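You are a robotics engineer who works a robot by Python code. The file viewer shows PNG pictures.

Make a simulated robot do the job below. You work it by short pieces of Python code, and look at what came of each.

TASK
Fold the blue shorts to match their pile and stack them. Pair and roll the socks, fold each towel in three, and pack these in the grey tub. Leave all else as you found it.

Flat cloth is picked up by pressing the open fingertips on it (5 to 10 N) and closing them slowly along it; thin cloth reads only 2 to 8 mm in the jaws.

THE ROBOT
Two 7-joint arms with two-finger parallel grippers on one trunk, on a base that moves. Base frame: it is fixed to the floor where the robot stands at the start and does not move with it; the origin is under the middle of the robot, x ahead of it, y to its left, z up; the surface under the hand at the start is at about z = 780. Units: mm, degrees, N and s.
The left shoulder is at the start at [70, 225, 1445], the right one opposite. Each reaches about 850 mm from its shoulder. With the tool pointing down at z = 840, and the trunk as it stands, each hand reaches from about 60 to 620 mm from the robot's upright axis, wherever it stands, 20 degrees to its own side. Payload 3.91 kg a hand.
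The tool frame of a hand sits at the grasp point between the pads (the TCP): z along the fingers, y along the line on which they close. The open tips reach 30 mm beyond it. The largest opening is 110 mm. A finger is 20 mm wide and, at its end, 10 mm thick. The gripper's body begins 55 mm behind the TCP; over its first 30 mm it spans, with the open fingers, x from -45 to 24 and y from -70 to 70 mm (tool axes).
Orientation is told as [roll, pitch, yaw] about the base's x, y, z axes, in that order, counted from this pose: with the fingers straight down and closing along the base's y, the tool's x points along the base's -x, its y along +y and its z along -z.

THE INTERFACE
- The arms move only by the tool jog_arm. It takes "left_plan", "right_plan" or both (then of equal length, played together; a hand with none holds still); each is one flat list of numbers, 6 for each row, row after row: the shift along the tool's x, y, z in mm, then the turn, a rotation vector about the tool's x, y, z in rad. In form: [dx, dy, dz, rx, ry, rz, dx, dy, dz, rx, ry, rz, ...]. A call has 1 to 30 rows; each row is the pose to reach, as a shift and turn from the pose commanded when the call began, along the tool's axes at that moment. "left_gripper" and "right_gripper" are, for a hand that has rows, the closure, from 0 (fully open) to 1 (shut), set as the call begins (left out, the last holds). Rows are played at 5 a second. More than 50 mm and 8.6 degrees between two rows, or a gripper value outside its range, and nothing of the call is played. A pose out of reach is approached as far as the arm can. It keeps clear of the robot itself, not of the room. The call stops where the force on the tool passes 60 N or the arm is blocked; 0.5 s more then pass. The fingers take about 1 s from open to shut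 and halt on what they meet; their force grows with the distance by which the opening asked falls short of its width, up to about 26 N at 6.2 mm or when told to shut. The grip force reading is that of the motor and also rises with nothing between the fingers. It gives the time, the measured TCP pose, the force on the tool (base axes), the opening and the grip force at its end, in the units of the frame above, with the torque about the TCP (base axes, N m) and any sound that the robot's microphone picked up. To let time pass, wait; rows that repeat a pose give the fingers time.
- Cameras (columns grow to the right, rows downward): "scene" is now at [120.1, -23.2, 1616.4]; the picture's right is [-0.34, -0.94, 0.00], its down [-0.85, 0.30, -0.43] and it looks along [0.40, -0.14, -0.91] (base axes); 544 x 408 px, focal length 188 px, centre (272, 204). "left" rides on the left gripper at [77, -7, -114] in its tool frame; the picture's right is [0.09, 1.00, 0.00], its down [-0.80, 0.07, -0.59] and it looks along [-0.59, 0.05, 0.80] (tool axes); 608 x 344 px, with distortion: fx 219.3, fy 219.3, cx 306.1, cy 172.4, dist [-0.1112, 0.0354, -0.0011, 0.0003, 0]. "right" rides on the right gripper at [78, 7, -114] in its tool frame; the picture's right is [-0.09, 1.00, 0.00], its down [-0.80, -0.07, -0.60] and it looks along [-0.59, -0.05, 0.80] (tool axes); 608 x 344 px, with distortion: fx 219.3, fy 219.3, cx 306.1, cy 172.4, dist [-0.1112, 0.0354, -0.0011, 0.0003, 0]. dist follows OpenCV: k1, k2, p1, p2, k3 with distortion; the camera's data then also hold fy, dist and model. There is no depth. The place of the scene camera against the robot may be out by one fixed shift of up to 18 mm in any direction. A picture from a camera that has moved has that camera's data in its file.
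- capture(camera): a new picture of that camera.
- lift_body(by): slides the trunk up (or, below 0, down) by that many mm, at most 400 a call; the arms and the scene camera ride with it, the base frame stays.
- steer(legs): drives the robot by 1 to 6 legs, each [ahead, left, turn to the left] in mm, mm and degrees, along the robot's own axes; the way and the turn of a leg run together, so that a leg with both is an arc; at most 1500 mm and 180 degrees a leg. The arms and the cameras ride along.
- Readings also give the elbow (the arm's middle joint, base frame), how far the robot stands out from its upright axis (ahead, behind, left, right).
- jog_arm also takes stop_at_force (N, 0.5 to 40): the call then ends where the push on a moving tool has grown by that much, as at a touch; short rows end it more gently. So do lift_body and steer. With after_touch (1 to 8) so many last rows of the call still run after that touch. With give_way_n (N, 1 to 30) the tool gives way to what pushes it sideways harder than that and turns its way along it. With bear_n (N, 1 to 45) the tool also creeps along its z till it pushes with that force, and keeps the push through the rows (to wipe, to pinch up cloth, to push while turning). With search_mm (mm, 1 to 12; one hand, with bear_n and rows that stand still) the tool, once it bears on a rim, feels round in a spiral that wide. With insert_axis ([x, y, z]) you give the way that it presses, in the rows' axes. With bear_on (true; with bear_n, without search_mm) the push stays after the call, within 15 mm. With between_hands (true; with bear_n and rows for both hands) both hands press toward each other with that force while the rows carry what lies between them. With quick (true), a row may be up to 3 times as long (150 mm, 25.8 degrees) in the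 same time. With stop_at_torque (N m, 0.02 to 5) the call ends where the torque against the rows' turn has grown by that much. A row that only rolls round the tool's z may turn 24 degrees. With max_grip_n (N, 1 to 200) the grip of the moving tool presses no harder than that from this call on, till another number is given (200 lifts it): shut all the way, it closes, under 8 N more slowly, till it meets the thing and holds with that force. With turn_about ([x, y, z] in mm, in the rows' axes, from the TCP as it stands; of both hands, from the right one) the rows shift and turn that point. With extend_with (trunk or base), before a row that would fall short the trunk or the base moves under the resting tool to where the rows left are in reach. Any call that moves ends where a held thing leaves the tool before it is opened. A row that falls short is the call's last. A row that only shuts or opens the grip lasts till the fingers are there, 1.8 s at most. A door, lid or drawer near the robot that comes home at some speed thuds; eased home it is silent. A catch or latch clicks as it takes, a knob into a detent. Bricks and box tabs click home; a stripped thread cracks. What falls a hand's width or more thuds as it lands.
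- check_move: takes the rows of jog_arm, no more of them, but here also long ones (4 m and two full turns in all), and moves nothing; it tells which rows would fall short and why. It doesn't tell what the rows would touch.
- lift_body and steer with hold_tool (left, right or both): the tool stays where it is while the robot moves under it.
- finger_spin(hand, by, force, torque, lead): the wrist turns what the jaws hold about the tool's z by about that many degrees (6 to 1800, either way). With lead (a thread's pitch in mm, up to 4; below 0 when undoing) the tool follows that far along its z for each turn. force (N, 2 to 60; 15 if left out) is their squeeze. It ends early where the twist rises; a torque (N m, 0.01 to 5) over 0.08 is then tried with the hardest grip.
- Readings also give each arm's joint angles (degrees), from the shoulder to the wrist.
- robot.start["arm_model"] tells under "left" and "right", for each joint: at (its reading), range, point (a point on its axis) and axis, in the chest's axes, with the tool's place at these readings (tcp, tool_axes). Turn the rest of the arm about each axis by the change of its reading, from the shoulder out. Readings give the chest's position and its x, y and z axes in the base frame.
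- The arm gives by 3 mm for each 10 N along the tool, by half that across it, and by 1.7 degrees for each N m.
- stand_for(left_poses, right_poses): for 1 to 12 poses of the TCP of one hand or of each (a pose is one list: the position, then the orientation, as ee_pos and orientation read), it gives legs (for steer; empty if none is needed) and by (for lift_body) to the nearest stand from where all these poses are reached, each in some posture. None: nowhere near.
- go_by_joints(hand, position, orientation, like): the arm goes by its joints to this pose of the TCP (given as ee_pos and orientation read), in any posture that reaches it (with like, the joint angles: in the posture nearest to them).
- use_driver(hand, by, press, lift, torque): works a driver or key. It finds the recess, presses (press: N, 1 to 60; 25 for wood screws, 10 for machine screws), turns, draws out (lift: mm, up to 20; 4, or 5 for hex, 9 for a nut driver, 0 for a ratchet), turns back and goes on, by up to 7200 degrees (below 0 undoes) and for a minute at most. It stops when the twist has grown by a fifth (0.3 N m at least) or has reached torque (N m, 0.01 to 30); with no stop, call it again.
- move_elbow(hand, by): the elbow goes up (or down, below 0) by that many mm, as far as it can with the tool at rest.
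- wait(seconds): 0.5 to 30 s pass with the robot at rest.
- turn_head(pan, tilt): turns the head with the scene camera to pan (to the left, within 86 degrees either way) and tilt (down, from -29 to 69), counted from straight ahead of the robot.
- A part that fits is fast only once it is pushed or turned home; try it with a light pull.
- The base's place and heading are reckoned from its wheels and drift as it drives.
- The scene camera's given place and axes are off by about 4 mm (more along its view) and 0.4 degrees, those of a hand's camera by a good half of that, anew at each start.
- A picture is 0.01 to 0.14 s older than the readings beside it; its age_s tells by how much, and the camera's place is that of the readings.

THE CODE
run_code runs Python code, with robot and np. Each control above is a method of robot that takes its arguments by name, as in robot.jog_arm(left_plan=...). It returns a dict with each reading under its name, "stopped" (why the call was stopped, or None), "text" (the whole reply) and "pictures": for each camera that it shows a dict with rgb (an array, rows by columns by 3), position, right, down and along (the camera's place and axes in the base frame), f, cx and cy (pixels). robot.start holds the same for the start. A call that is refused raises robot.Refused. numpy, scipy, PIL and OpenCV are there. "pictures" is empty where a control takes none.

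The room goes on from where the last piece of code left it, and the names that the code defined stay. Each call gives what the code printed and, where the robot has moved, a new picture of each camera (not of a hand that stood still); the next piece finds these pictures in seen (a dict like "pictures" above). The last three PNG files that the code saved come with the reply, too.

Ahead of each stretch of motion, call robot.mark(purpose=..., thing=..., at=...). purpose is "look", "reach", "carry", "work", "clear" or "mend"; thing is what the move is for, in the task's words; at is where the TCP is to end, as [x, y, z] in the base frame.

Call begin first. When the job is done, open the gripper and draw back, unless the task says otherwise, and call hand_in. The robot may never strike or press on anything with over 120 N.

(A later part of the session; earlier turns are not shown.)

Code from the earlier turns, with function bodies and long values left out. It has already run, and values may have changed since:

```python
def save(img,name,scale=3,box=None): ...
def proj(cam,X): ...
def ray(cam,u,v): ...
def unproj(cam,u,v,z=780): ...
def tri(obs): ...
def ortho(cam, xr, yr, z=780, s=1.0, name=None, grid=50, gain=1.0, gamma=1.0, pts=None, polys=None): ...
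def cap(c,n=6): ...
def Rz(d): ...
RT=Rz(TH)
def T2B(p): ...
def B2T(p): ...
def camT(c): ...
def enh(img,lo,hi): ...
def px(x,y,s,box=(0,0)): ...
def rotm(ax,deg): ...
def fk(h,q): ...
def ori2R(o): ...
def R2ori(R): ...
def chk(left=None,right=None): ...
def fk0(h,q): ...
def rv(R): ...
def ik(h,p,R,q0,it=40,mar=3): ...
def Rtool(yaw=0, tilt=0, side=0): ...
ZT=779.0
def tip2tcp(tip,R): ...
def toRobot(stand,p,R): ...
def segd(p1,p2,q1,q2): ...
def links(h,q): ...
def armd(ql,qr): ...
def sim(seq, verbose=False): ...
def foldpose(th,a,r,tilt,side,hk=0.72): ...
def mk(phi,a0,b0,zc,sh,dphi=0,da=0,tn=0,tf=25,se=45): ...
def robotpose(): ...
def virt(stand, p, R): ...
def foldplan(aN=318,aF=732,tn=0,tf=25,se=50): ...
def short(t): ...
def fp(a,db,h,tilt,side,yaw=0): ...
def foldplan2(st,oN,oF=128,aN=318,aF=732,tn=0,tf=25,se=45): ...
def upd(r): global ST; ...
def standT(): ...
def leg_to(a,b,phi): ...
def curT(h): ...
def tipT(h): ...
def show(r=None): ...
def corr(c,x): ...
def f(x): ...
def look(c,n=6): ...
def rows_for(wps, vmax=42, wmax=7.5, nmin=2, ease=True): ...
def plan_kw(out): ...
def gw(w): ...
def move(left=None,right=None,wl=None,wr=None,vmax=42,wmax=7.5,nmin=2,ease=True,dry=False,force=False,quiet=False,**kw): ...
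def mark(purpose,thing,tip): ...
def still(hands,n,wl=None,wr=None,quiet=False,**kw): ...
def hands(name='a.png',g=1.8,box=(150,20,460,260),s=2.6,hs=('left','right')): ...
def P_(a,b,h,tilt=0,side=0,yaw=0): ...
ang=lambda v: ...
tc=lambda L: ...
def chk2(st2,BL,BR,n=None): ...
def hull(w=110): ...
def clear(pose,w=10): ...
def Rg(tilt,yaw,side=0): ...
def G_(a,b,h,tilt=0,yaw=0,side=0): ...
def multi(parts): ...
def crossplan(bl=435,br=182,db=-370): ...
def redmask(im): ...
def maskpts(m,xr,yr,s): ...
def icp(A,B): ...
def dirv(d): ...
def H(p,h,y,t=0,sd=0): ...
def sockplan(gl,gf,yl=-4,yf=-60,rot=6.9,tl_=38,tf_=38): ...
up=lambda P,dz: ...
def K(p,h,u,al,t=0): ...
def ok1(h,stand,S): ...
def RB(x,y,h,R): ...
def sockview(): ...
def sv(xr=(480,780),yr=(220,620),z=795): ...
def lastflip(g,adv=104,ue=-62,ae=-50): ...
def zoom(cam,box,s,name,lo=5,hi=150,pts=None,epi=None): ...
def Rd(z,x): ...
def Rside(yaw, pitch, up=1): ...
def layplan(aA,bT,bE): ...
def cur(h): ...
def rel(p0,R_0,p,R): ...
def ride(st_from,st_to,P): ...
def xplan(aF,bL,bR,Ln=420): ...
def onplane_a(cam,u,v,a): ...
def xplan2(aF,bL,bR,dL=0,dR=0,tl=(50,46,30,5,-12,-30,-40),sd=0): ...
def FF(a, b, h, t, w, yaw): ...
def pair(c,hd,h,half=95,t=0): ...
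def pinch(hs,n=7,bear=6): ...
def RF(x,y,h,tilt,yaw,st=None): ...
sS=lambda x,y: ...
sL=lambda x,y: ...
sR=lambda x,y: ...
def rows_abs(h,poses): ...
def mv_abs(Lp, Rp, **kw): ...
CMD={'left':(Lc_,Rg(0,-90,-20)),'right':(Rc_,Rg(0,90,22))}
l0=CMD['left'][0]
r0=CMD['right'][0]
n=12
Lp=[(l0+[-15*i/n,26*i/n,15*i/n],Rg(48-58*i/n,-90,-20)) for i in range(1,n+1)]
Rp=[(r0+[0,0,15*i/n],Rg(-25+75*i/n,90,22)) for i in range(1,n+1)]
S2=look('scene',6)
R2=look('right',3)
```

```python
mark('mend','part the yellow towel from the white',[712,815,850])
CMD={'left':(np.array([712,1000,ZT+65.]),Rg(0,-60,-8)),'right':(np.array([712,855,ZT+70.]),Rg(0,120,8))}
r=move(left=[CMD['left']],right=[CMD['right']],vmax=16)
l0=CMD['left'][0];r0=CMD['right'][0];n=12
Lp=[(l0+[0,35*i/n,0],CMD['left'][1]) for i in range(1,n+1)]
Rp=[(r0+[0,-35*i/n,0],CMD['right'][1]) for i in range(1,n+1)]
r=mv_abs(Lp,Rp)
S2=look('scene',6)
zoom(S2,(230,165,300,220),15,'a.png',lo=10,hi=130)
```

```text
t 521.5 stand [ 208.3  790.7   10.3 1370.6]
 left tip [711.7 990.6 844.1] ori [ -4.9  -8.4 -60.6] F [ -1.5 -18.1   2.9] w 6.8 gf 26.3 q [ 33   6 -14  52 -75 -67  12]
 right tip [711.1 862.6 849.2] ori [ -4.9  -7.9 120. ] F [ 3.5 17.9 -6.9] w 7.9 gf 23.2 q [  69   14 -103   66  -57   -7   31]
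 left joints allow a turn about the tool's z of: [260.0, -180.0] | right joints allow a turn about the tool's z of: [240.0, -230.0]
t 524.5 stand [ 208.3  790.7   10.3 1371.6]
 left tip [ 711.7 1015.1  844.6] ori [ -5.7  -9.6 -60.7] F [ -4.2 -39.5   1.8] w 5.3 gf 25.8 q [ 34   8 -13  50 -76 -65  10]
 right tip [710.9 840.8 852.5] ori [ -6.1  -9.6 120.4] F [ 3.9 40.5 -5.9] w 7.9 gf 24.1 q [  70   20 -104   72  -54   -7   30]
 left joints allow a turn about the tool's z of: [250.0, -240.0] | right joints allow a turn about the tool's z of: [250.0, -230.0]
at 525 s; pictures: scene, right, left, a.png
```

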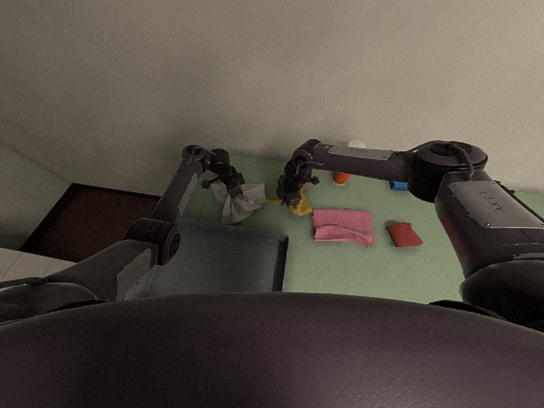

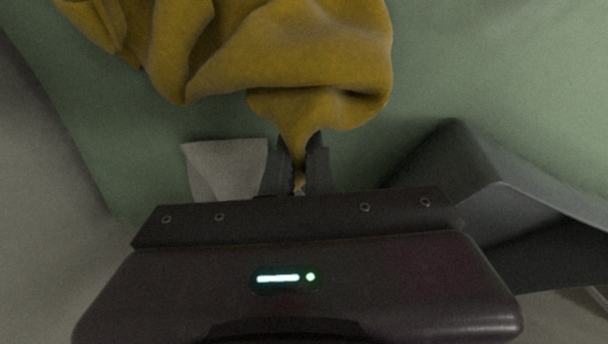

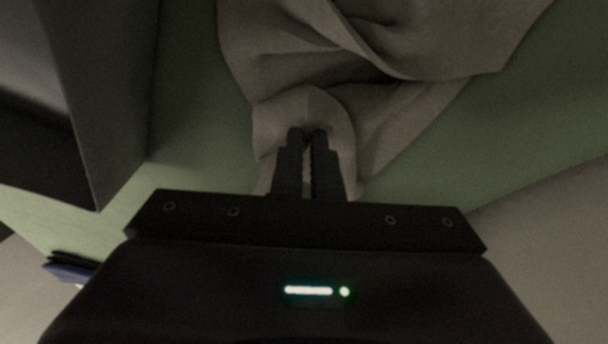

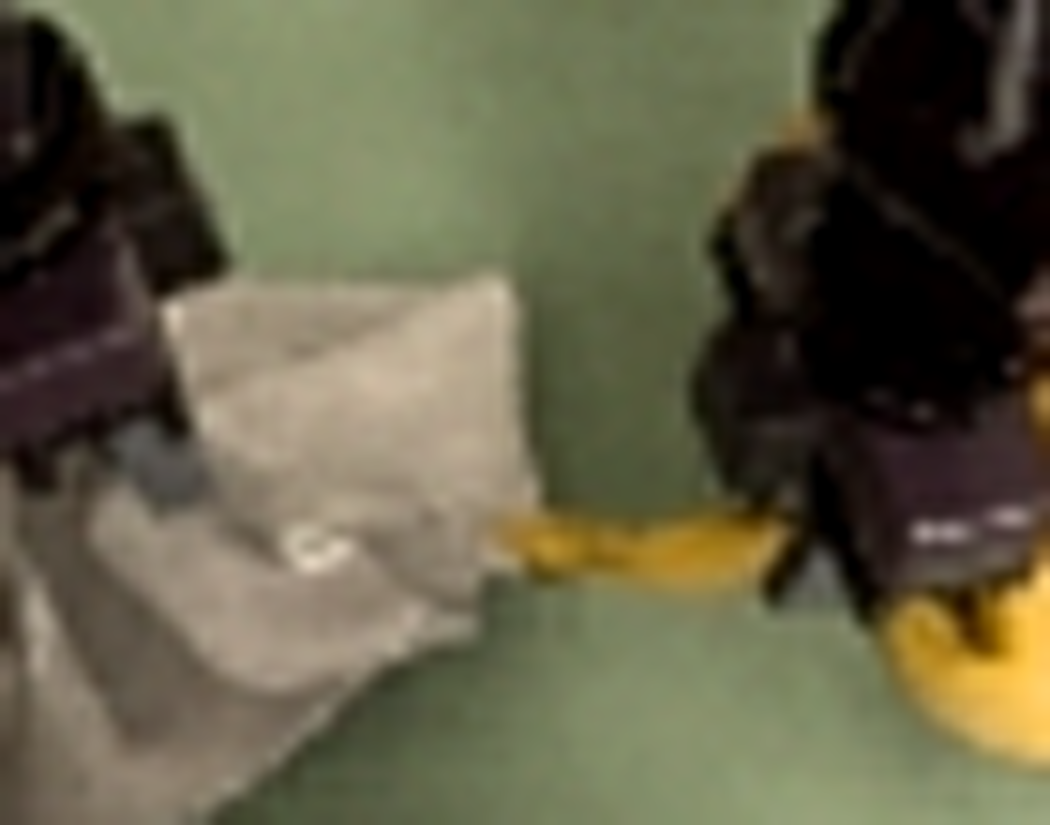

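```python
l0=CMD['left'][0];r0=CMD['right'][0];n=5
Lp=[(l0+[0,15*i/n,0],Rg(0,-60+20*i/n,-8)) for i in range(1,n+1)]
Rp=[(r0+[0,-15*i/n,0],CMD['right'][1]) for i in range(1,n+1)]
r=mv_abs(Lp,Rp)
S2=look('scene',6)
zoom(S2,(230,165,300,220),15,'a.png',lo=10,hi=130)
```

```text
t 525.5 stand [ 208.3  790.7   10.3 1371.6] STOPPED: stopped in row 3 (left hand): the held thing left the tool; the commanded pose is now the measured one
 left tip [ 711.9 1043.6  842.4] ori [ -5.6  -5.9 -48.9] F [ 1.  -1.9 -0.8] w 0.0 gf 18.4 q [ 33   8 -10  51 -74 -69  17]
 right tip [711.6 810.5 848.5] ori [ -4.3  -7.1 120. ] F [ 3.1  1.4 -1.4] w 7.0 gf 21.2 q [  70   22 -104   73  -56   -8   30]
 left joints allow a turn about the tool's z of: [260.0, -240.0] | right joints allow a turn about the tool's z of: [260.0, -230.0] | stopped in row 3 (left hand): the held thing left the tool; the commanded pose is now the measured one
at 526 s; pictures: scene, right, left, a.png
```

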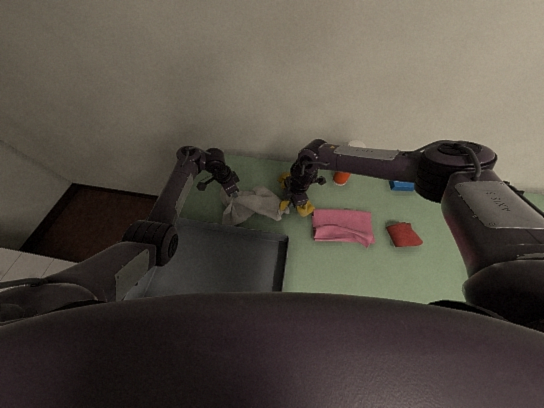

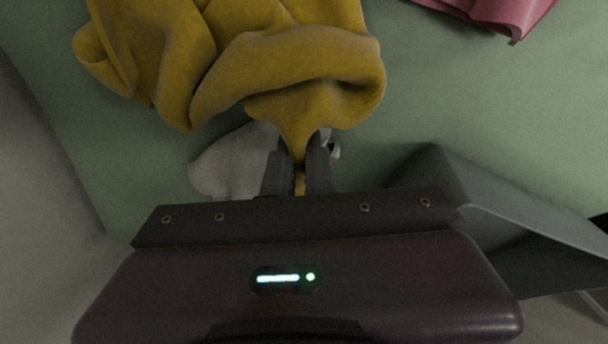

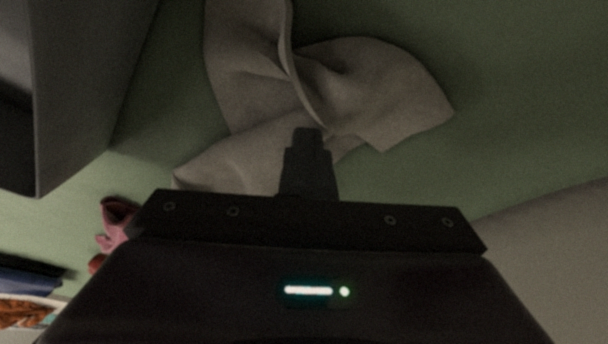

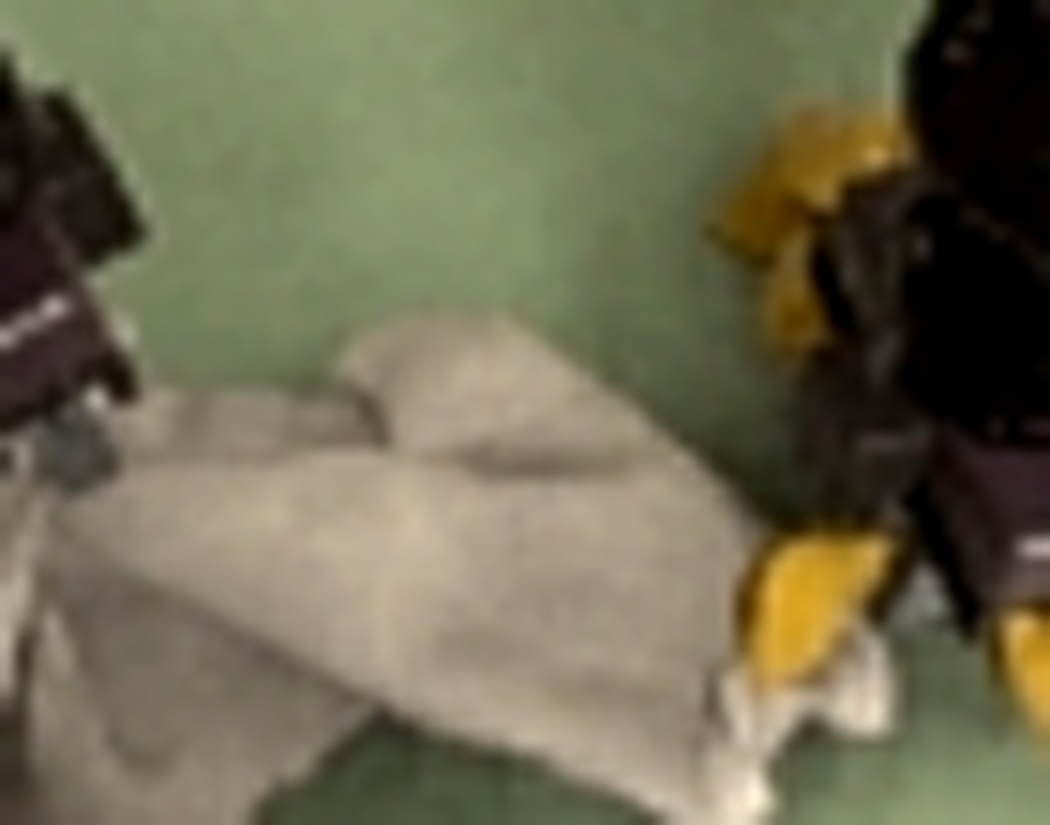

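```python
mark('mend','hooked hems: lay them flat',[690,790,830])
Rr=[([700,785,ZT+50],Rg(0,100,18)),([695,775,ZT+22],Rg(0,92,24))]
L=[([705,950,ZT+85],Rg(0,-70,-8)),([695,872,ZT+60],Rg(0,-88,-14))]
if move(left=L,right=Rr,dry=True):
    r=move(left=L,right=Rr,vmax=30,wl=50)
    L2=look('left',8)
    ortho(L2,(620,770),(780,940),790,6,'a.png',10,2.4,0.9)
    zoom(L2,(220,70,400,205),6.5,'b.png',lo=5,hi=100)
```

```text
rows 7 every row is in reach
t 528.2 stand [ 208.2  790.7   10.3 1371.6]
 left tip [695.1 871.1 839.1] ori [ -0.6 -13.8 -88. ] F [ 0.4 -0.5 -2.1] w 49.7 gf 0.0 q [ 32   0 -28  54 -71 -60  -5]
 right tip [695.1 775.  800.8] ori [ -1.1 -23.9  92.5] F [ 0.8 -2.5  1.5] w 7.0 gf 21.3 q [ 56  36 -96  75 -40  -2  40]
 left joints allow a turn about the tool's z of: [240.0, -70.0] | right joints allow a turn about the tool's z of: [220.0, -240.0]
at 528 s; pictures: scene, right, left, a.png, b.png
```

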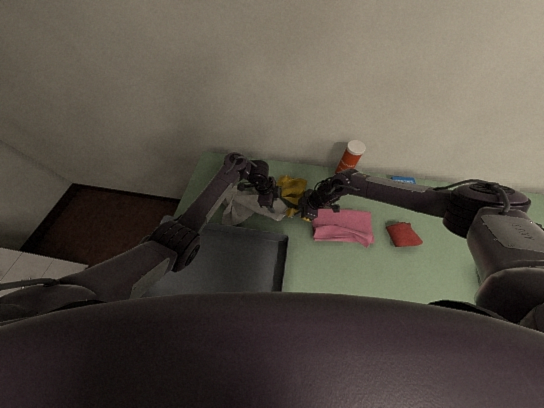

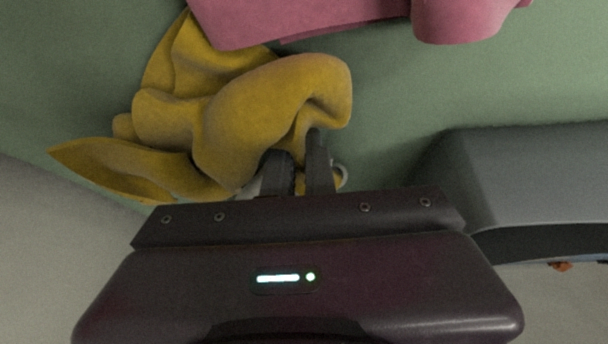

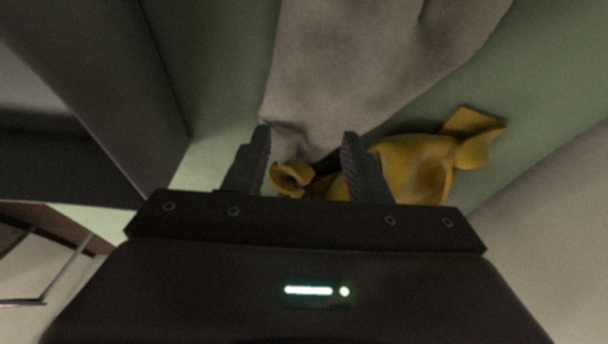

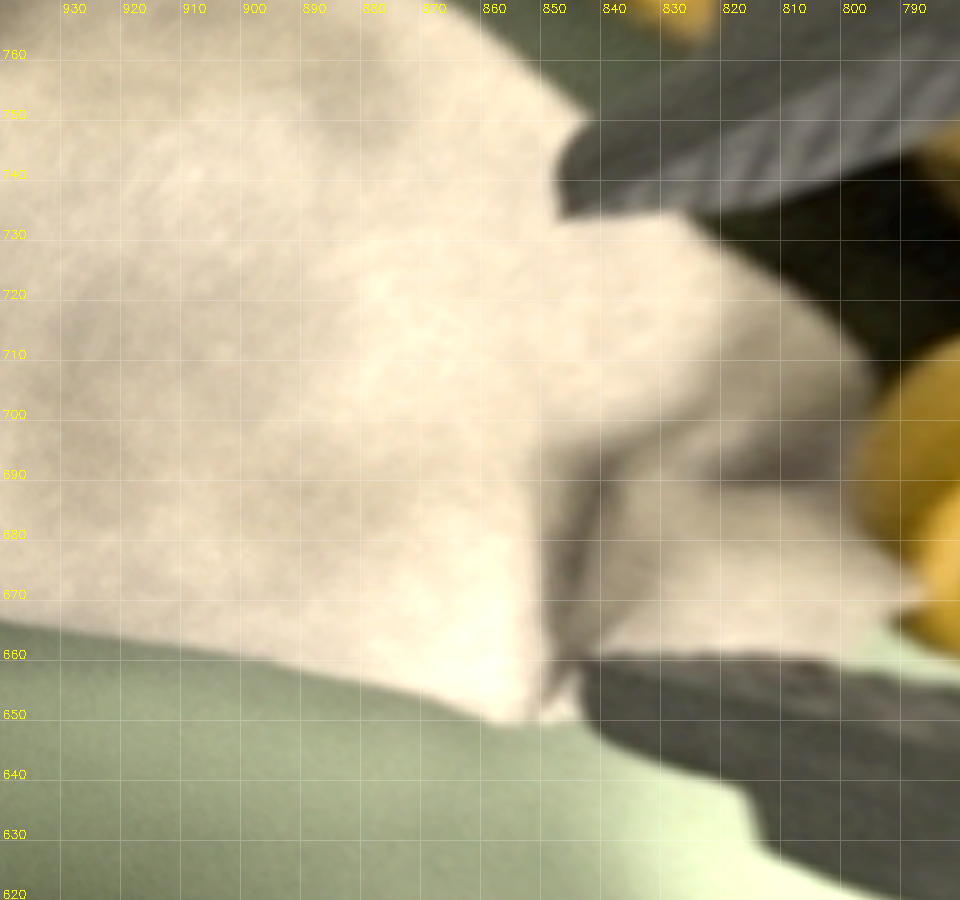

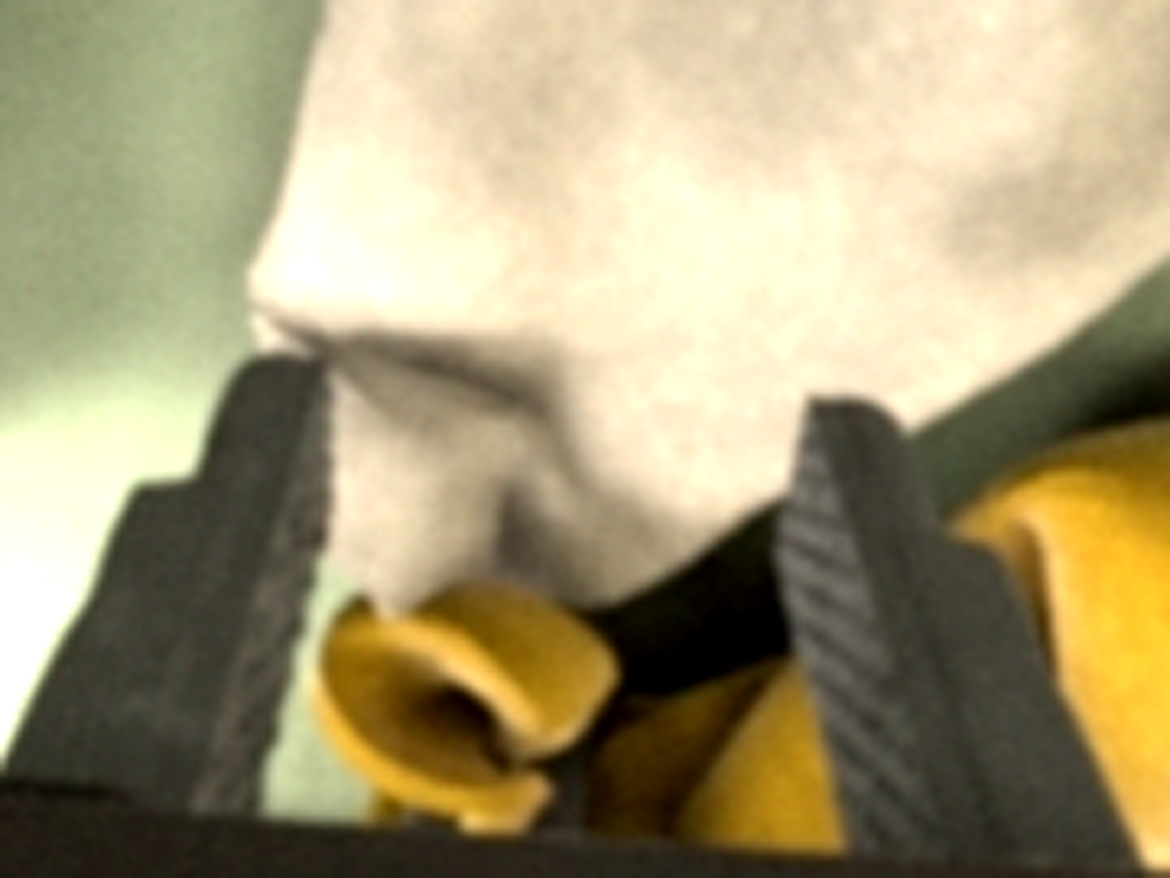

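```python
S2=look('scene',6)
print([unproj(L2,*px(390,615,6.5,(220,70)),z).round() for z in (795,805,815,825)])
zoom(S2,(262,185,322,230),16,'a.png',lo=10,hi=130,epi=[(L2,*px(390,615,6.5,(220,70)),[790,805,820,835])])
L=[([676,822,ZT+62],Rg(0,-90,-20)),([675,812,ZT+14],Rg(0,-90,-20))]
move(left=L,vmax=20,dry=True)
```

```text
[array([672., 793., 795.]), array([673., 804., 805.]), array([674., 815., 815.]), array([674., 827., 825.])]
rows 6 every row is in reach
at 528 s; pictures: scene, a.png
```

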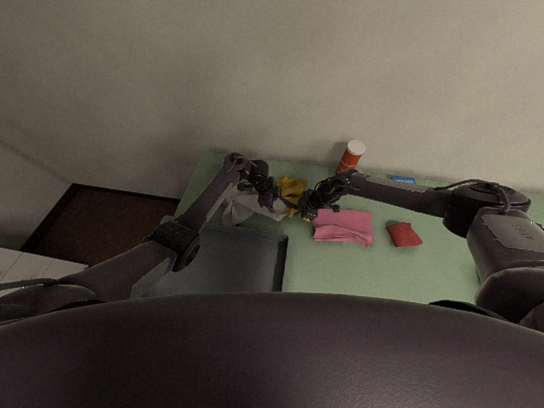

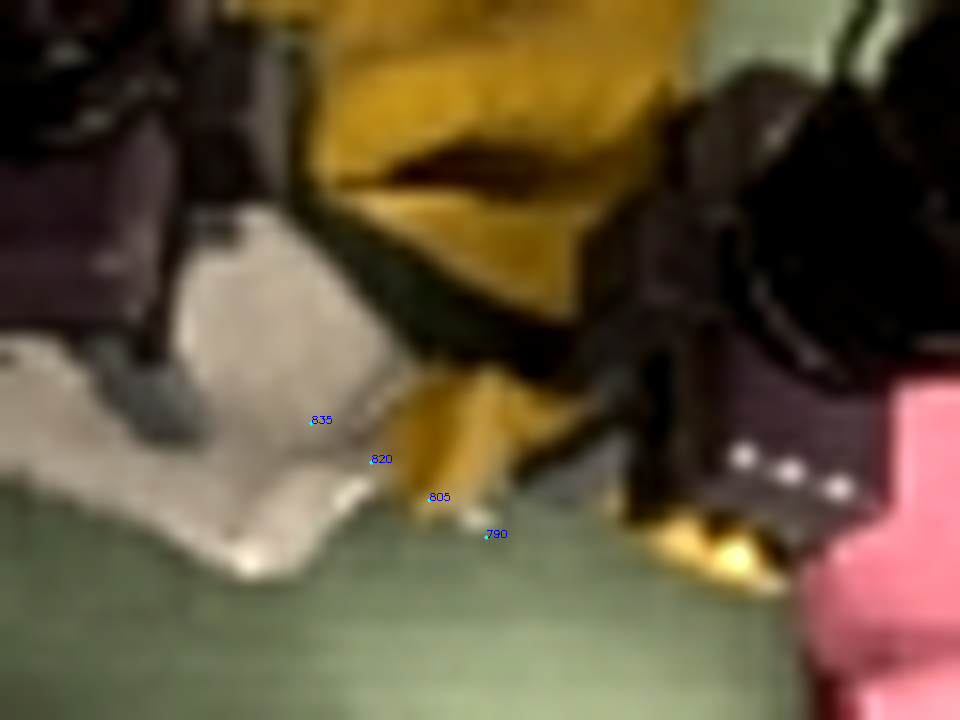

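```python
mark('mend','hooked hems: press and strip',[674,812,790])
r=move(left=[([676,822,ZT+62],Rg(0,-90,-16)),([674,811,ZT+18],Rg(0,-90,-16))],vmax=18,wl=0,quiet=True)
r=still(['left'],5,bear_n=40,bear_on=True)
L2=look('left',4)
zoom(L2,(220,70,400,205),6.5,'b.png',lo=5,hi=100)
r=move(right=[([672,755,ZT+45],Rg(0,110,22)),([668,705,ZT+70],Rg(0,115,20))],vmax=6,stop_at_force=40)
S2=look('scene',6)
zoom(S2,(262,185,332,235),15,'a.png',lo=10,hi=130)
```

```text
t 531.3 stand [ 208.1  790.9   10.3 1372.2]
 left tip [677.2 805.6 785.1] ori [  0.8 -16.3 -90. ] F [-5.7  7.4 35. ] w 0.0 gf 18.9 q [ 31  -4 -38  45 -53 -51 -15]
 right tip [693.3 774.4 800.3] ori [ -1.2 -23.5  92.5] F [ 1.9 -3.7 -2.9] w 7.0 gf 21.3 q [ 56  36 -96  74 -40  -2  40]
 left joints allow a turn about the tool's z of: [240.0, -40.0]
t 535.5 stand [ 208.1  790.8   10.3 1371. ]
 left tip [680.1 792.1 785.4] ori [  1.1 -18.  -90.9] F [-5.  -8.9 44.8] w 0.0 gf 19.1 q [ 32  -5 -39  44 -52 -49 -16]
 right tip [669.2 713.7 845.6] ori [ -9.6 -18.9 116.6] F [  6.8  18.6 -20.2] w 7.5 gf 22.4 q [  63   50 -103   92  -41   -4   21]
 right joints allow a turn about the tool's z of: [160.0, -210.0]
at 536 s; pictures: scene, right, left, b.png, a.png
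```

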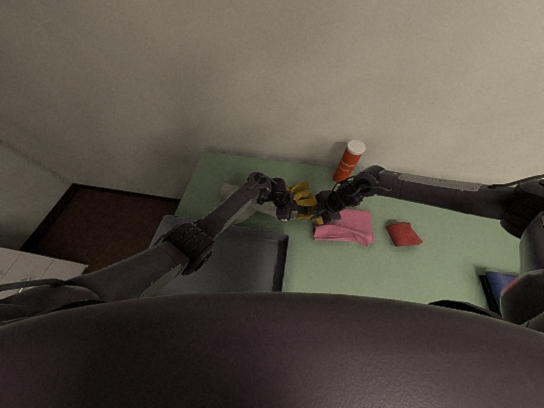

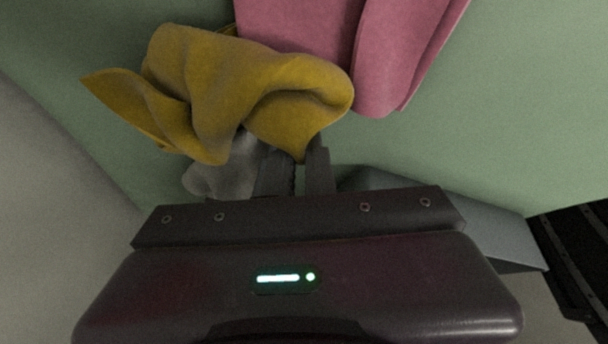

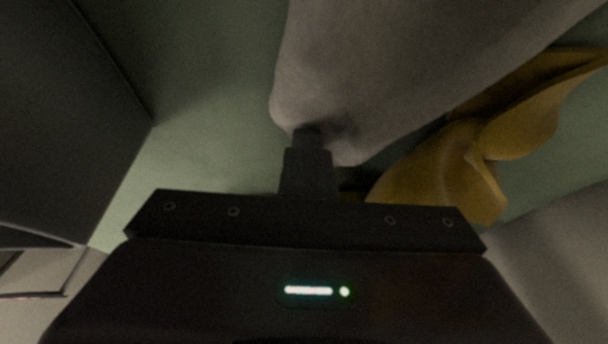

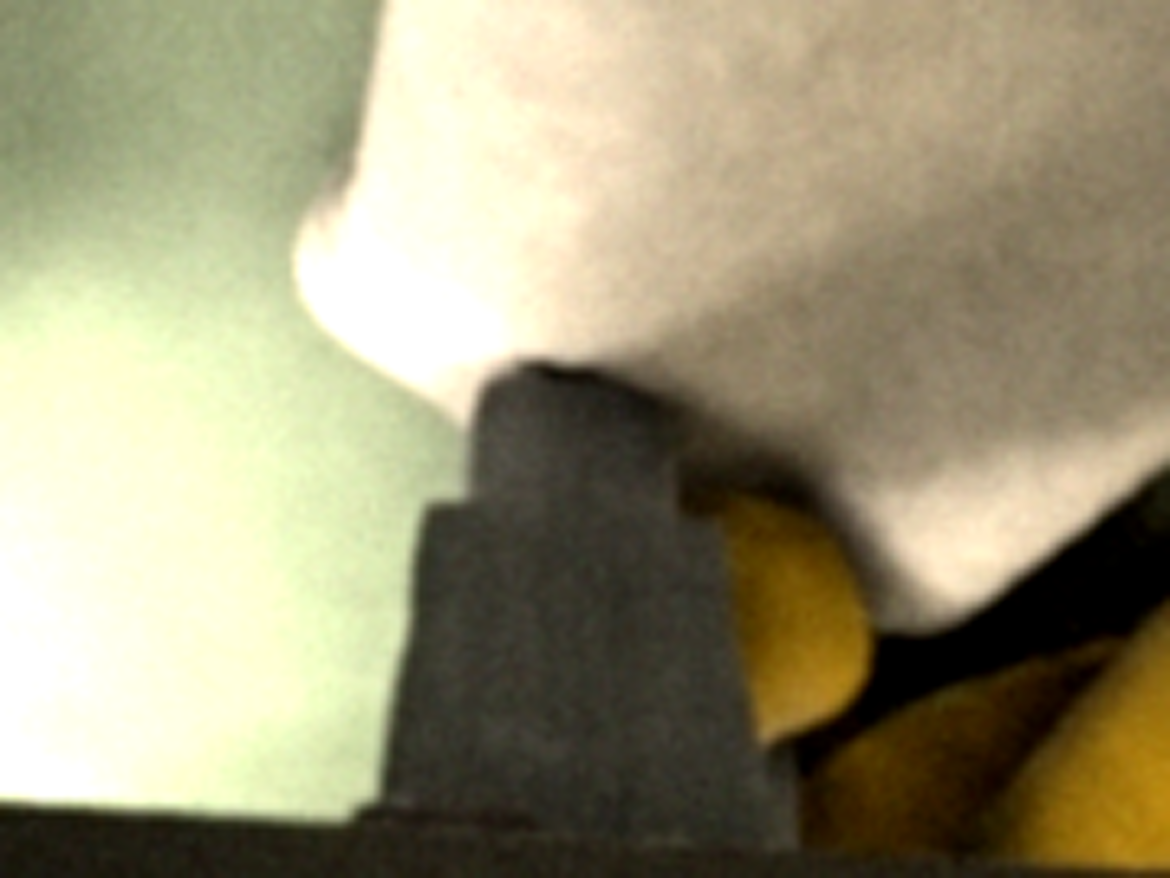

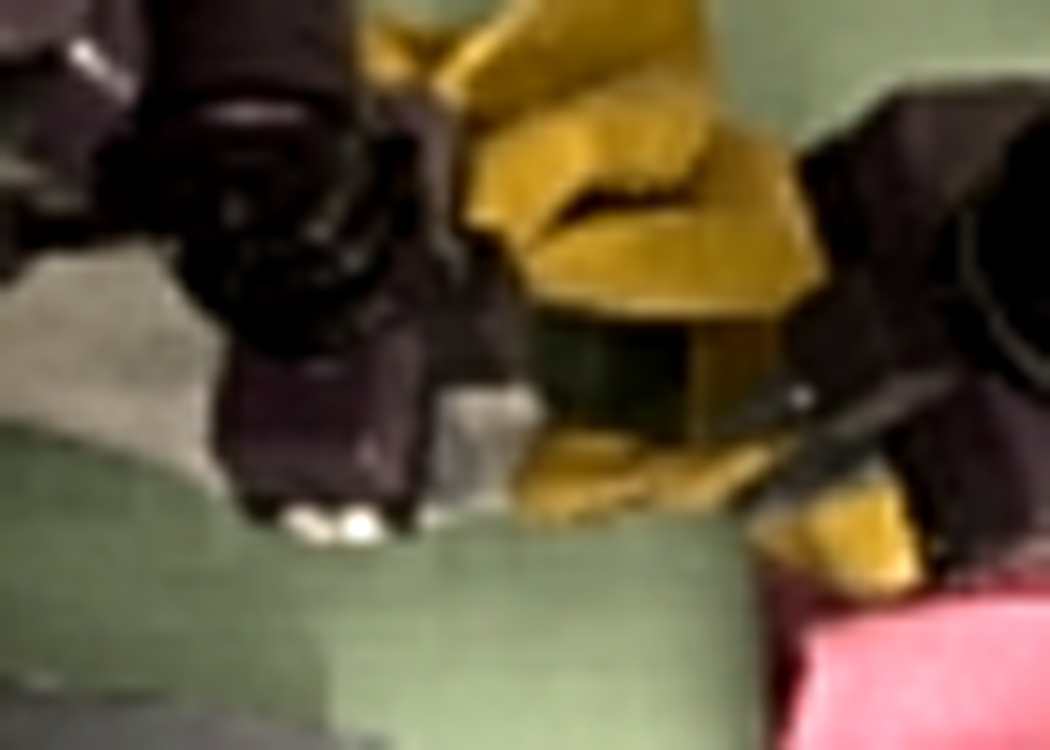

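```python
r=move(right=[([668,712,ZT+135],Rg(0,118,20))],vmax=6,stop_at_force=26)
S2=look('scene',6)
zoom(S2,(262,175,342,235),13,'a.png',lo=10,hi=130)
```

```text
t 539.5 stand [ 208.2  790.7   10.3 1372. ]
 left tip [681.3 786.5 785.7] ori [  1.1 -19.1 -90.8] F [ -4.9 -14.2  43.9] w 0.0 gf 19.2 q [ 32  -6 -38  43 -52 -48 -17]
 right tip [665.3 710.7 908.7] ori [ -9.  -18.6 119.3] F [  4.   15.3 -26.7] w 5.5 gf 17.4 q [  70   54 -101  101  -49   -3   24]
 right joints allow a turn about the tool's z of: [150.0, -210.0]
at 540 s; pictures: scene, right, left, a.png
```

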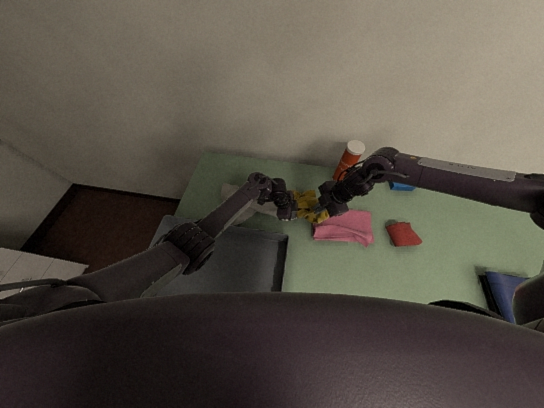

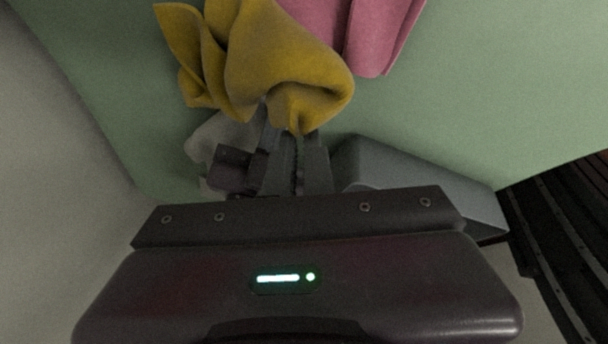

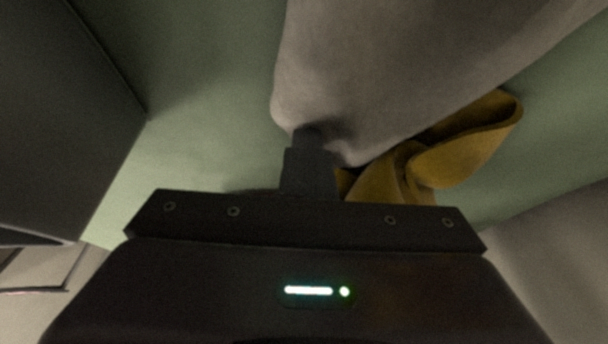

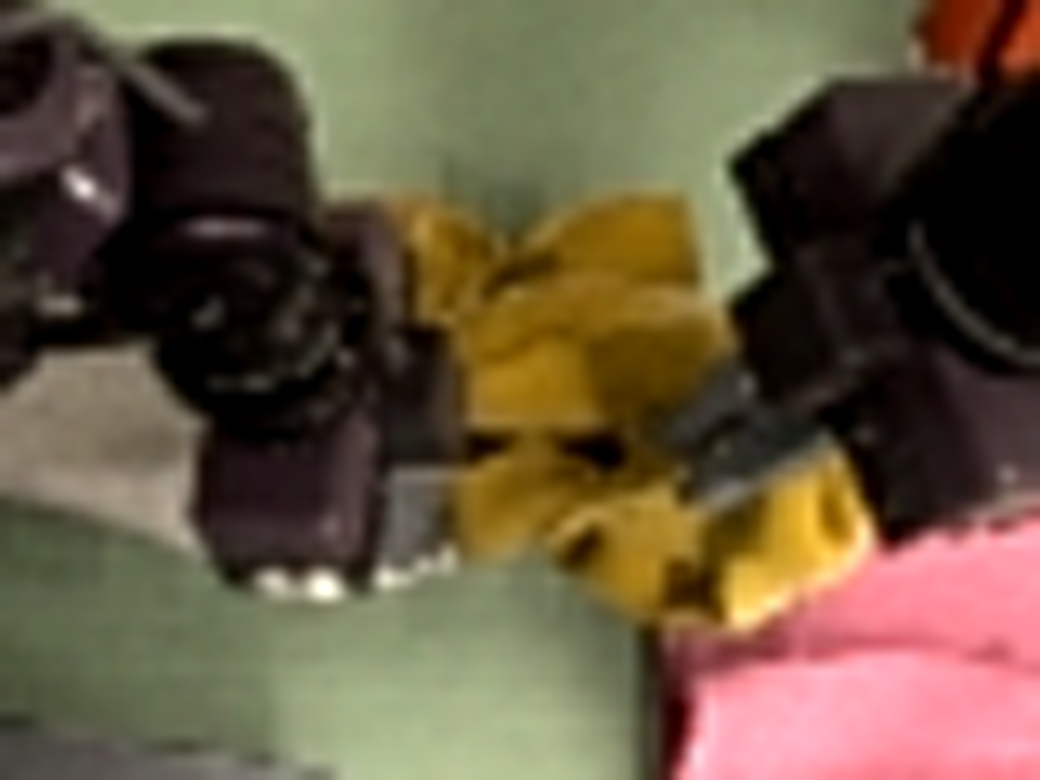

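```python
r=move(right=[([690,735,ZT+105],Rg(0,105,20))],vmax=20,quiet=True)
L=[([680,815,ZT+45],Rg(0,-90,-16)),([690,930,ZT+120],Rg(0,-90,-8))]
Rr=[([695,735,ZT+120],Rg(2,100,16)),([760,775,ZT+230],Rg(15,92,8))]
if move(left=L,right=Rr,dry=True):
    r=move(left=L,right=Rr,vmax=28,wl=50)
    S2=look('scene',6);L2=look('left',6)
    zoom(S2,(205,130,345,240),8,'a.png',lo=10,hi=130)
    zoom(L2,(160,0,520,205),3.3,'b.png',lo=5,hi=100)
```

```text
rows 6 every row is in reach
t 543.3 stand [ 208.3  790.7   10.3 1371.3]
 left tip [684.8 938.5 879. ] ori [ -1.2  -6.3 -89.3] F [-0.8 -1.8  0.1] w 50.4 gf 0.0 q [ 25 -10   3  64 -84 -95 -14]
 right tip [ 762.8  776.3 1009.7] ori [-15.3  -7.2  94. ] F [ 1.3 -1.6 -2. ] w 5.3 gf 16.9 q [ 82  37 -93  96 -69 -18  63]
 left joints allow a turn about the tool's z of: [160.0, 0.0] | right joints allow a turn about the tool's z of: [120.0, -260.0]
at 545 s; pictures: scene, right, left, a.png, b.png
```

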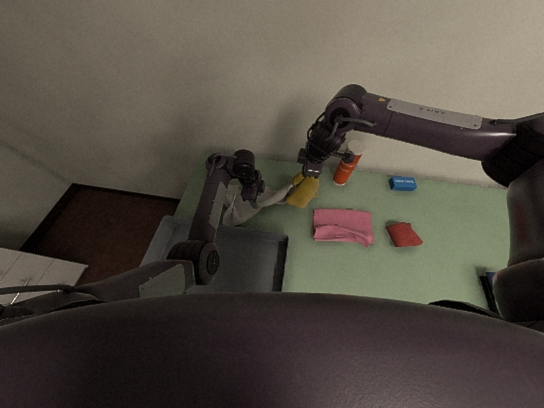

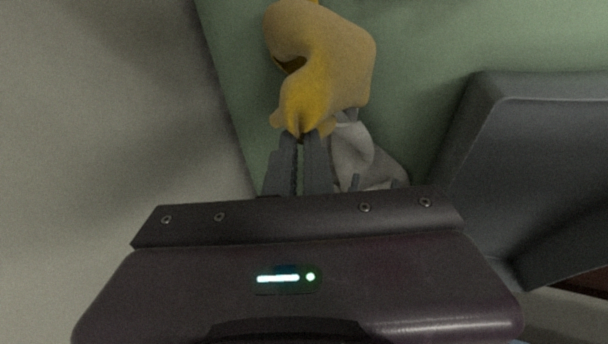

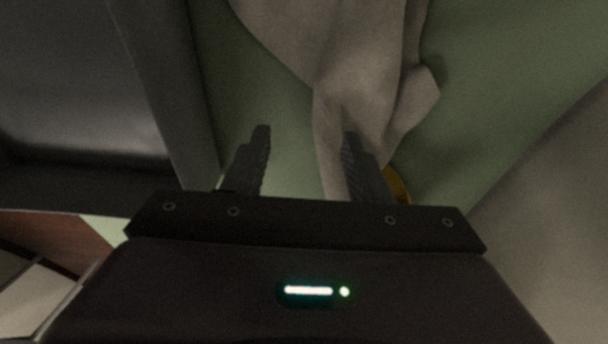

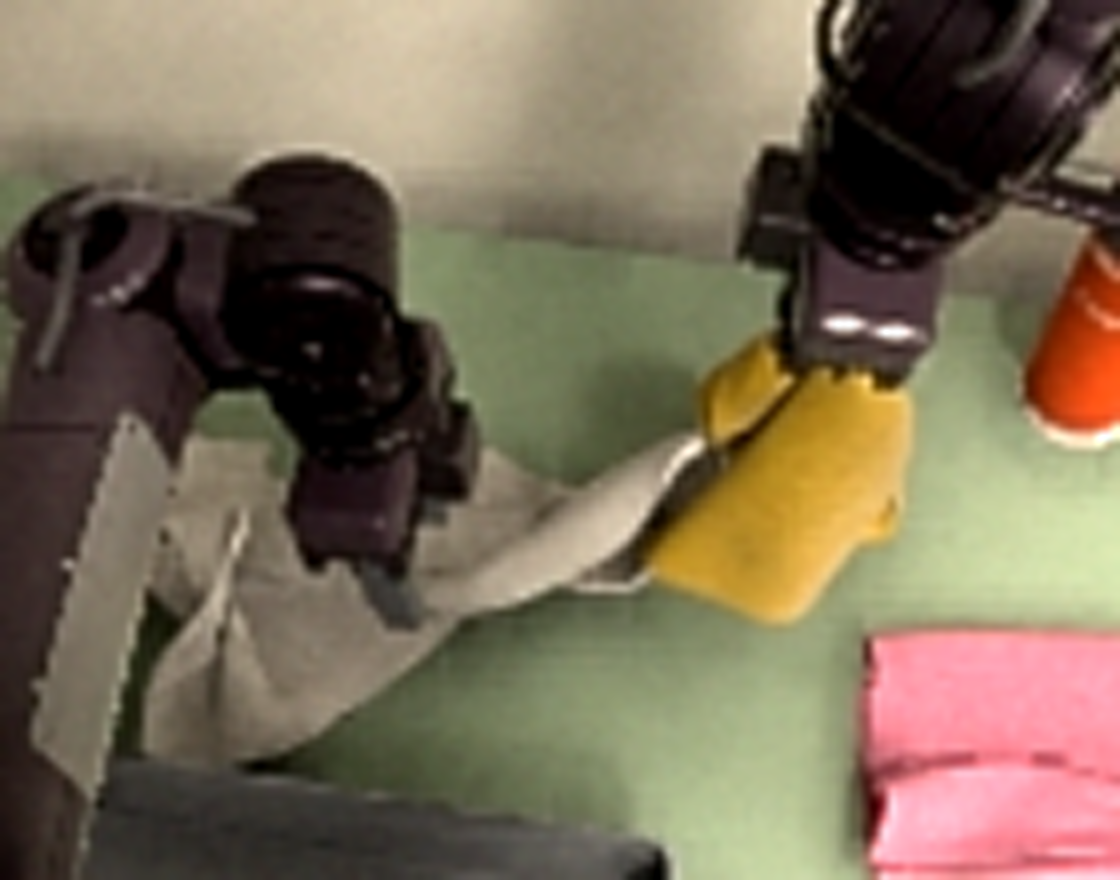

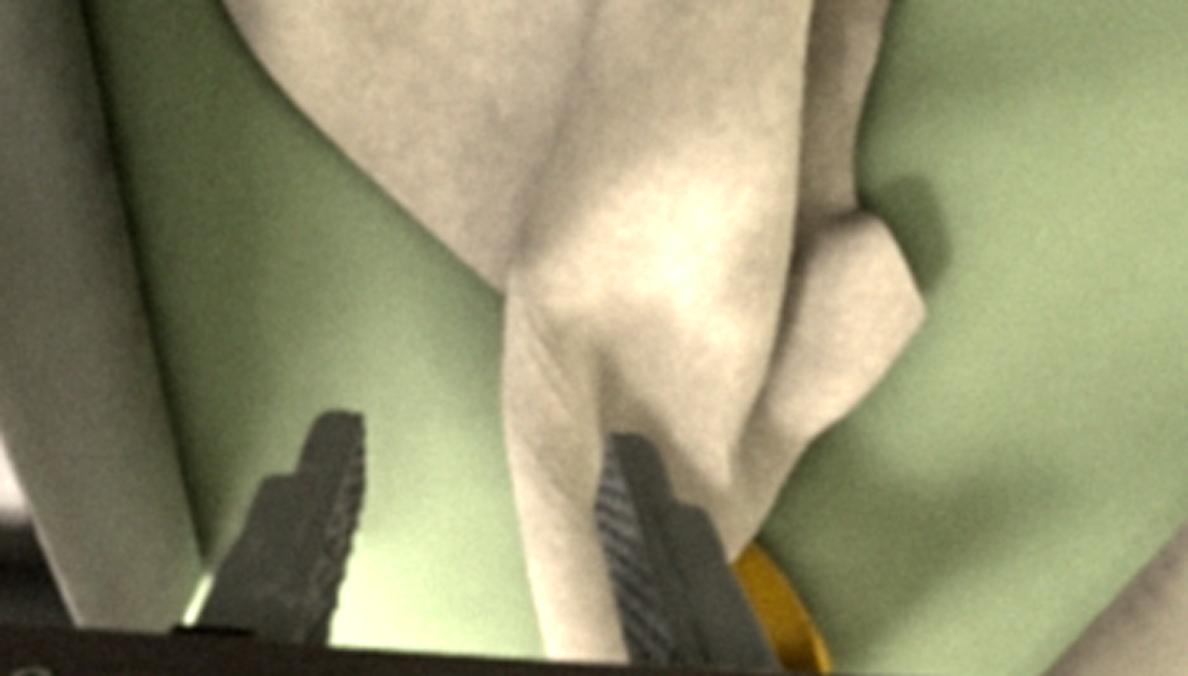

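```python
mark('work','white towel: hang it to find its corners',[745,860,1350])
Rr=[RF(550,-70,400,35,90),RF(545,-25,575,58,90)]
L=[RF(470,190,190,15,-90),RF(430,250,260,25,-90)]
L=[([640,1010,ZT+170],Rside(-60,50,-1)),([590,1090,ZT+260],Rside(-55,25,-1))]
if move(left=L,right=Rr,dry=True):
    r=move(left=L,right=Rr,vmax=30)
    S2=look('scene',6);L2=look('left',6)
    zoom(S2,(215,40,345,230),5.5,'a.png',lo=10,hi=130)
    save(enh(L2['rgb'],5,130),'b.png',2)
```

```text
rows 12 left hand would fall short: row 1, 2, 3, 4, 5, 6, 7, 8, 9, 10, 11, 12 (row 1: the arm would meet the robot's body; short by 7.0 mm and 4.0 degrees; another posture of the arm reaches the last pose; with extend_with the robot looks for a place from which the rows are in reach)
at 545 s; pictures: scene
```

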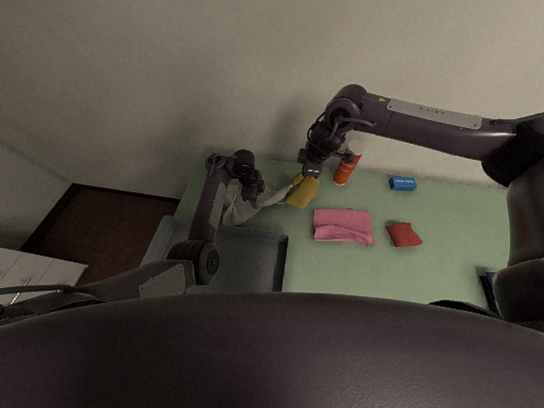

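```python
r=upd(robot.move_elbow(hand='left',by=140));show(r)
if move(left=L,right=Rr,dry=True):
    r=move(left=L,right=Rr,vmax=30)
    S2=look('scene',6);L2=look('left',6)
    zoom(S2,(215,40,345,230),5.5,'a.png',lo=10,hi=130)
    save(enh(L2['rgb'],5,130),'b.png',2)
```

```text
t 545.2 stand [ 208.3  790.7   10.3 1371.3]
 left tip [684.8 938.5 878.8] ori [ -1.2  -6.3 -89.3] F [-0.8 -1.8  0.1] w 50.4 gf 0.1 q [ 25 -10   3  64 -84 -94 -14]
 right tip [ 762.5  776.2 1009.2] ori [-15.2  -7.2  94.1] F [ 1.2 -1.6 -2. ] w 5.3 gf 17.3 q [ 82  37 -93  96 -69 -18  63]
 left hand out of reach, approached as far as the arm can: row 1
rows 12 left hand would fall short: row 1, 2, 3, 4, 5, 6, 7, 8, 9, 10, 11, 12 (row 1: the arm would meet the robot's body; short by 7.0 mm and 4.0 degrees; another posture of the arm reaches the last pose; with extend_with the robot looks for a place from which the rows are in reach)
at 545 s; pictures: scene
```

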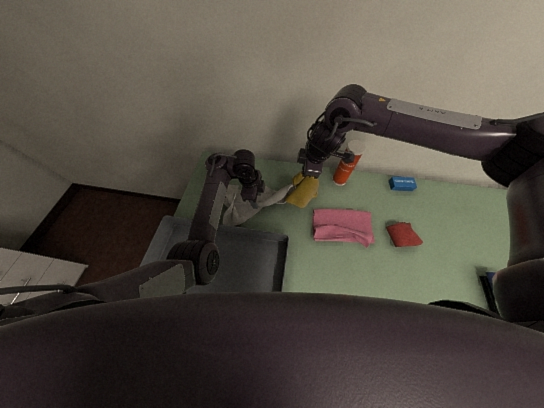

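```python
def goj(h,pose,like):
    tip,R=pose
    r=upd(robot.go_by_joints(hand=h,position=[float(x) for x in T2B(tip2tcp(np.array(tip,float),R))],orientation=[float(x) for x in R2ori(RT@R)],like=[float(x) for x in like]));show(r);return r
goj('left',L[-1],[70,60,-115,90,0,20,40])
r=move(right=Rr,vmax=30)
S2=look('scene',6);L2=look('left',6)
zoom(S2,(215,40,345,230),5.5,'a.png',lo=10,hi=130)
save(enh(L2['rgb'],5,130),'b.png',2)
```

```text
t 550.3 stand [ 208.3  790.7   10.3 1371.5]
 left tip [ 590.2 1089.7 1039.3] ori [ -0.4 -65.  -54.6] F [-0.9  0.8 -2.1] w 50.4 gf 0.0 q [  65   89 -105  112   -5   33   51]
 right tip [ 762.2  778.  1009.3] ori [-15.2  -7.2  94.1] F [ 0.3  0.1 -1.9] w 5.3 gf 16.6 q [ 82  36 -93  96 -69 -18  63]
t 554.0 stand [ 208.3  790.7   10.3 1372. ]
 left tip [ 590.2 1089.8 1039. ] ori [ -0.4 -65.  -54.6] F [-1.9 -0.6 -0.3] w 50.4 gf 0.0 q [  65   89 -105  112   -5   33   52]
 right tip [ 746.7  860.8 1354.1] ori [-58.1   0.  100.3] F [ 2.2 -0.6 -4.9] w 5.3 gf 16.2 q [ 145   17 -112  117  -71  -12   99]
 right joints allow a turn about the tool's z of: [70.0, -280.0]
at 558 s; pictures: scene, right, left, a.png, b.png
```

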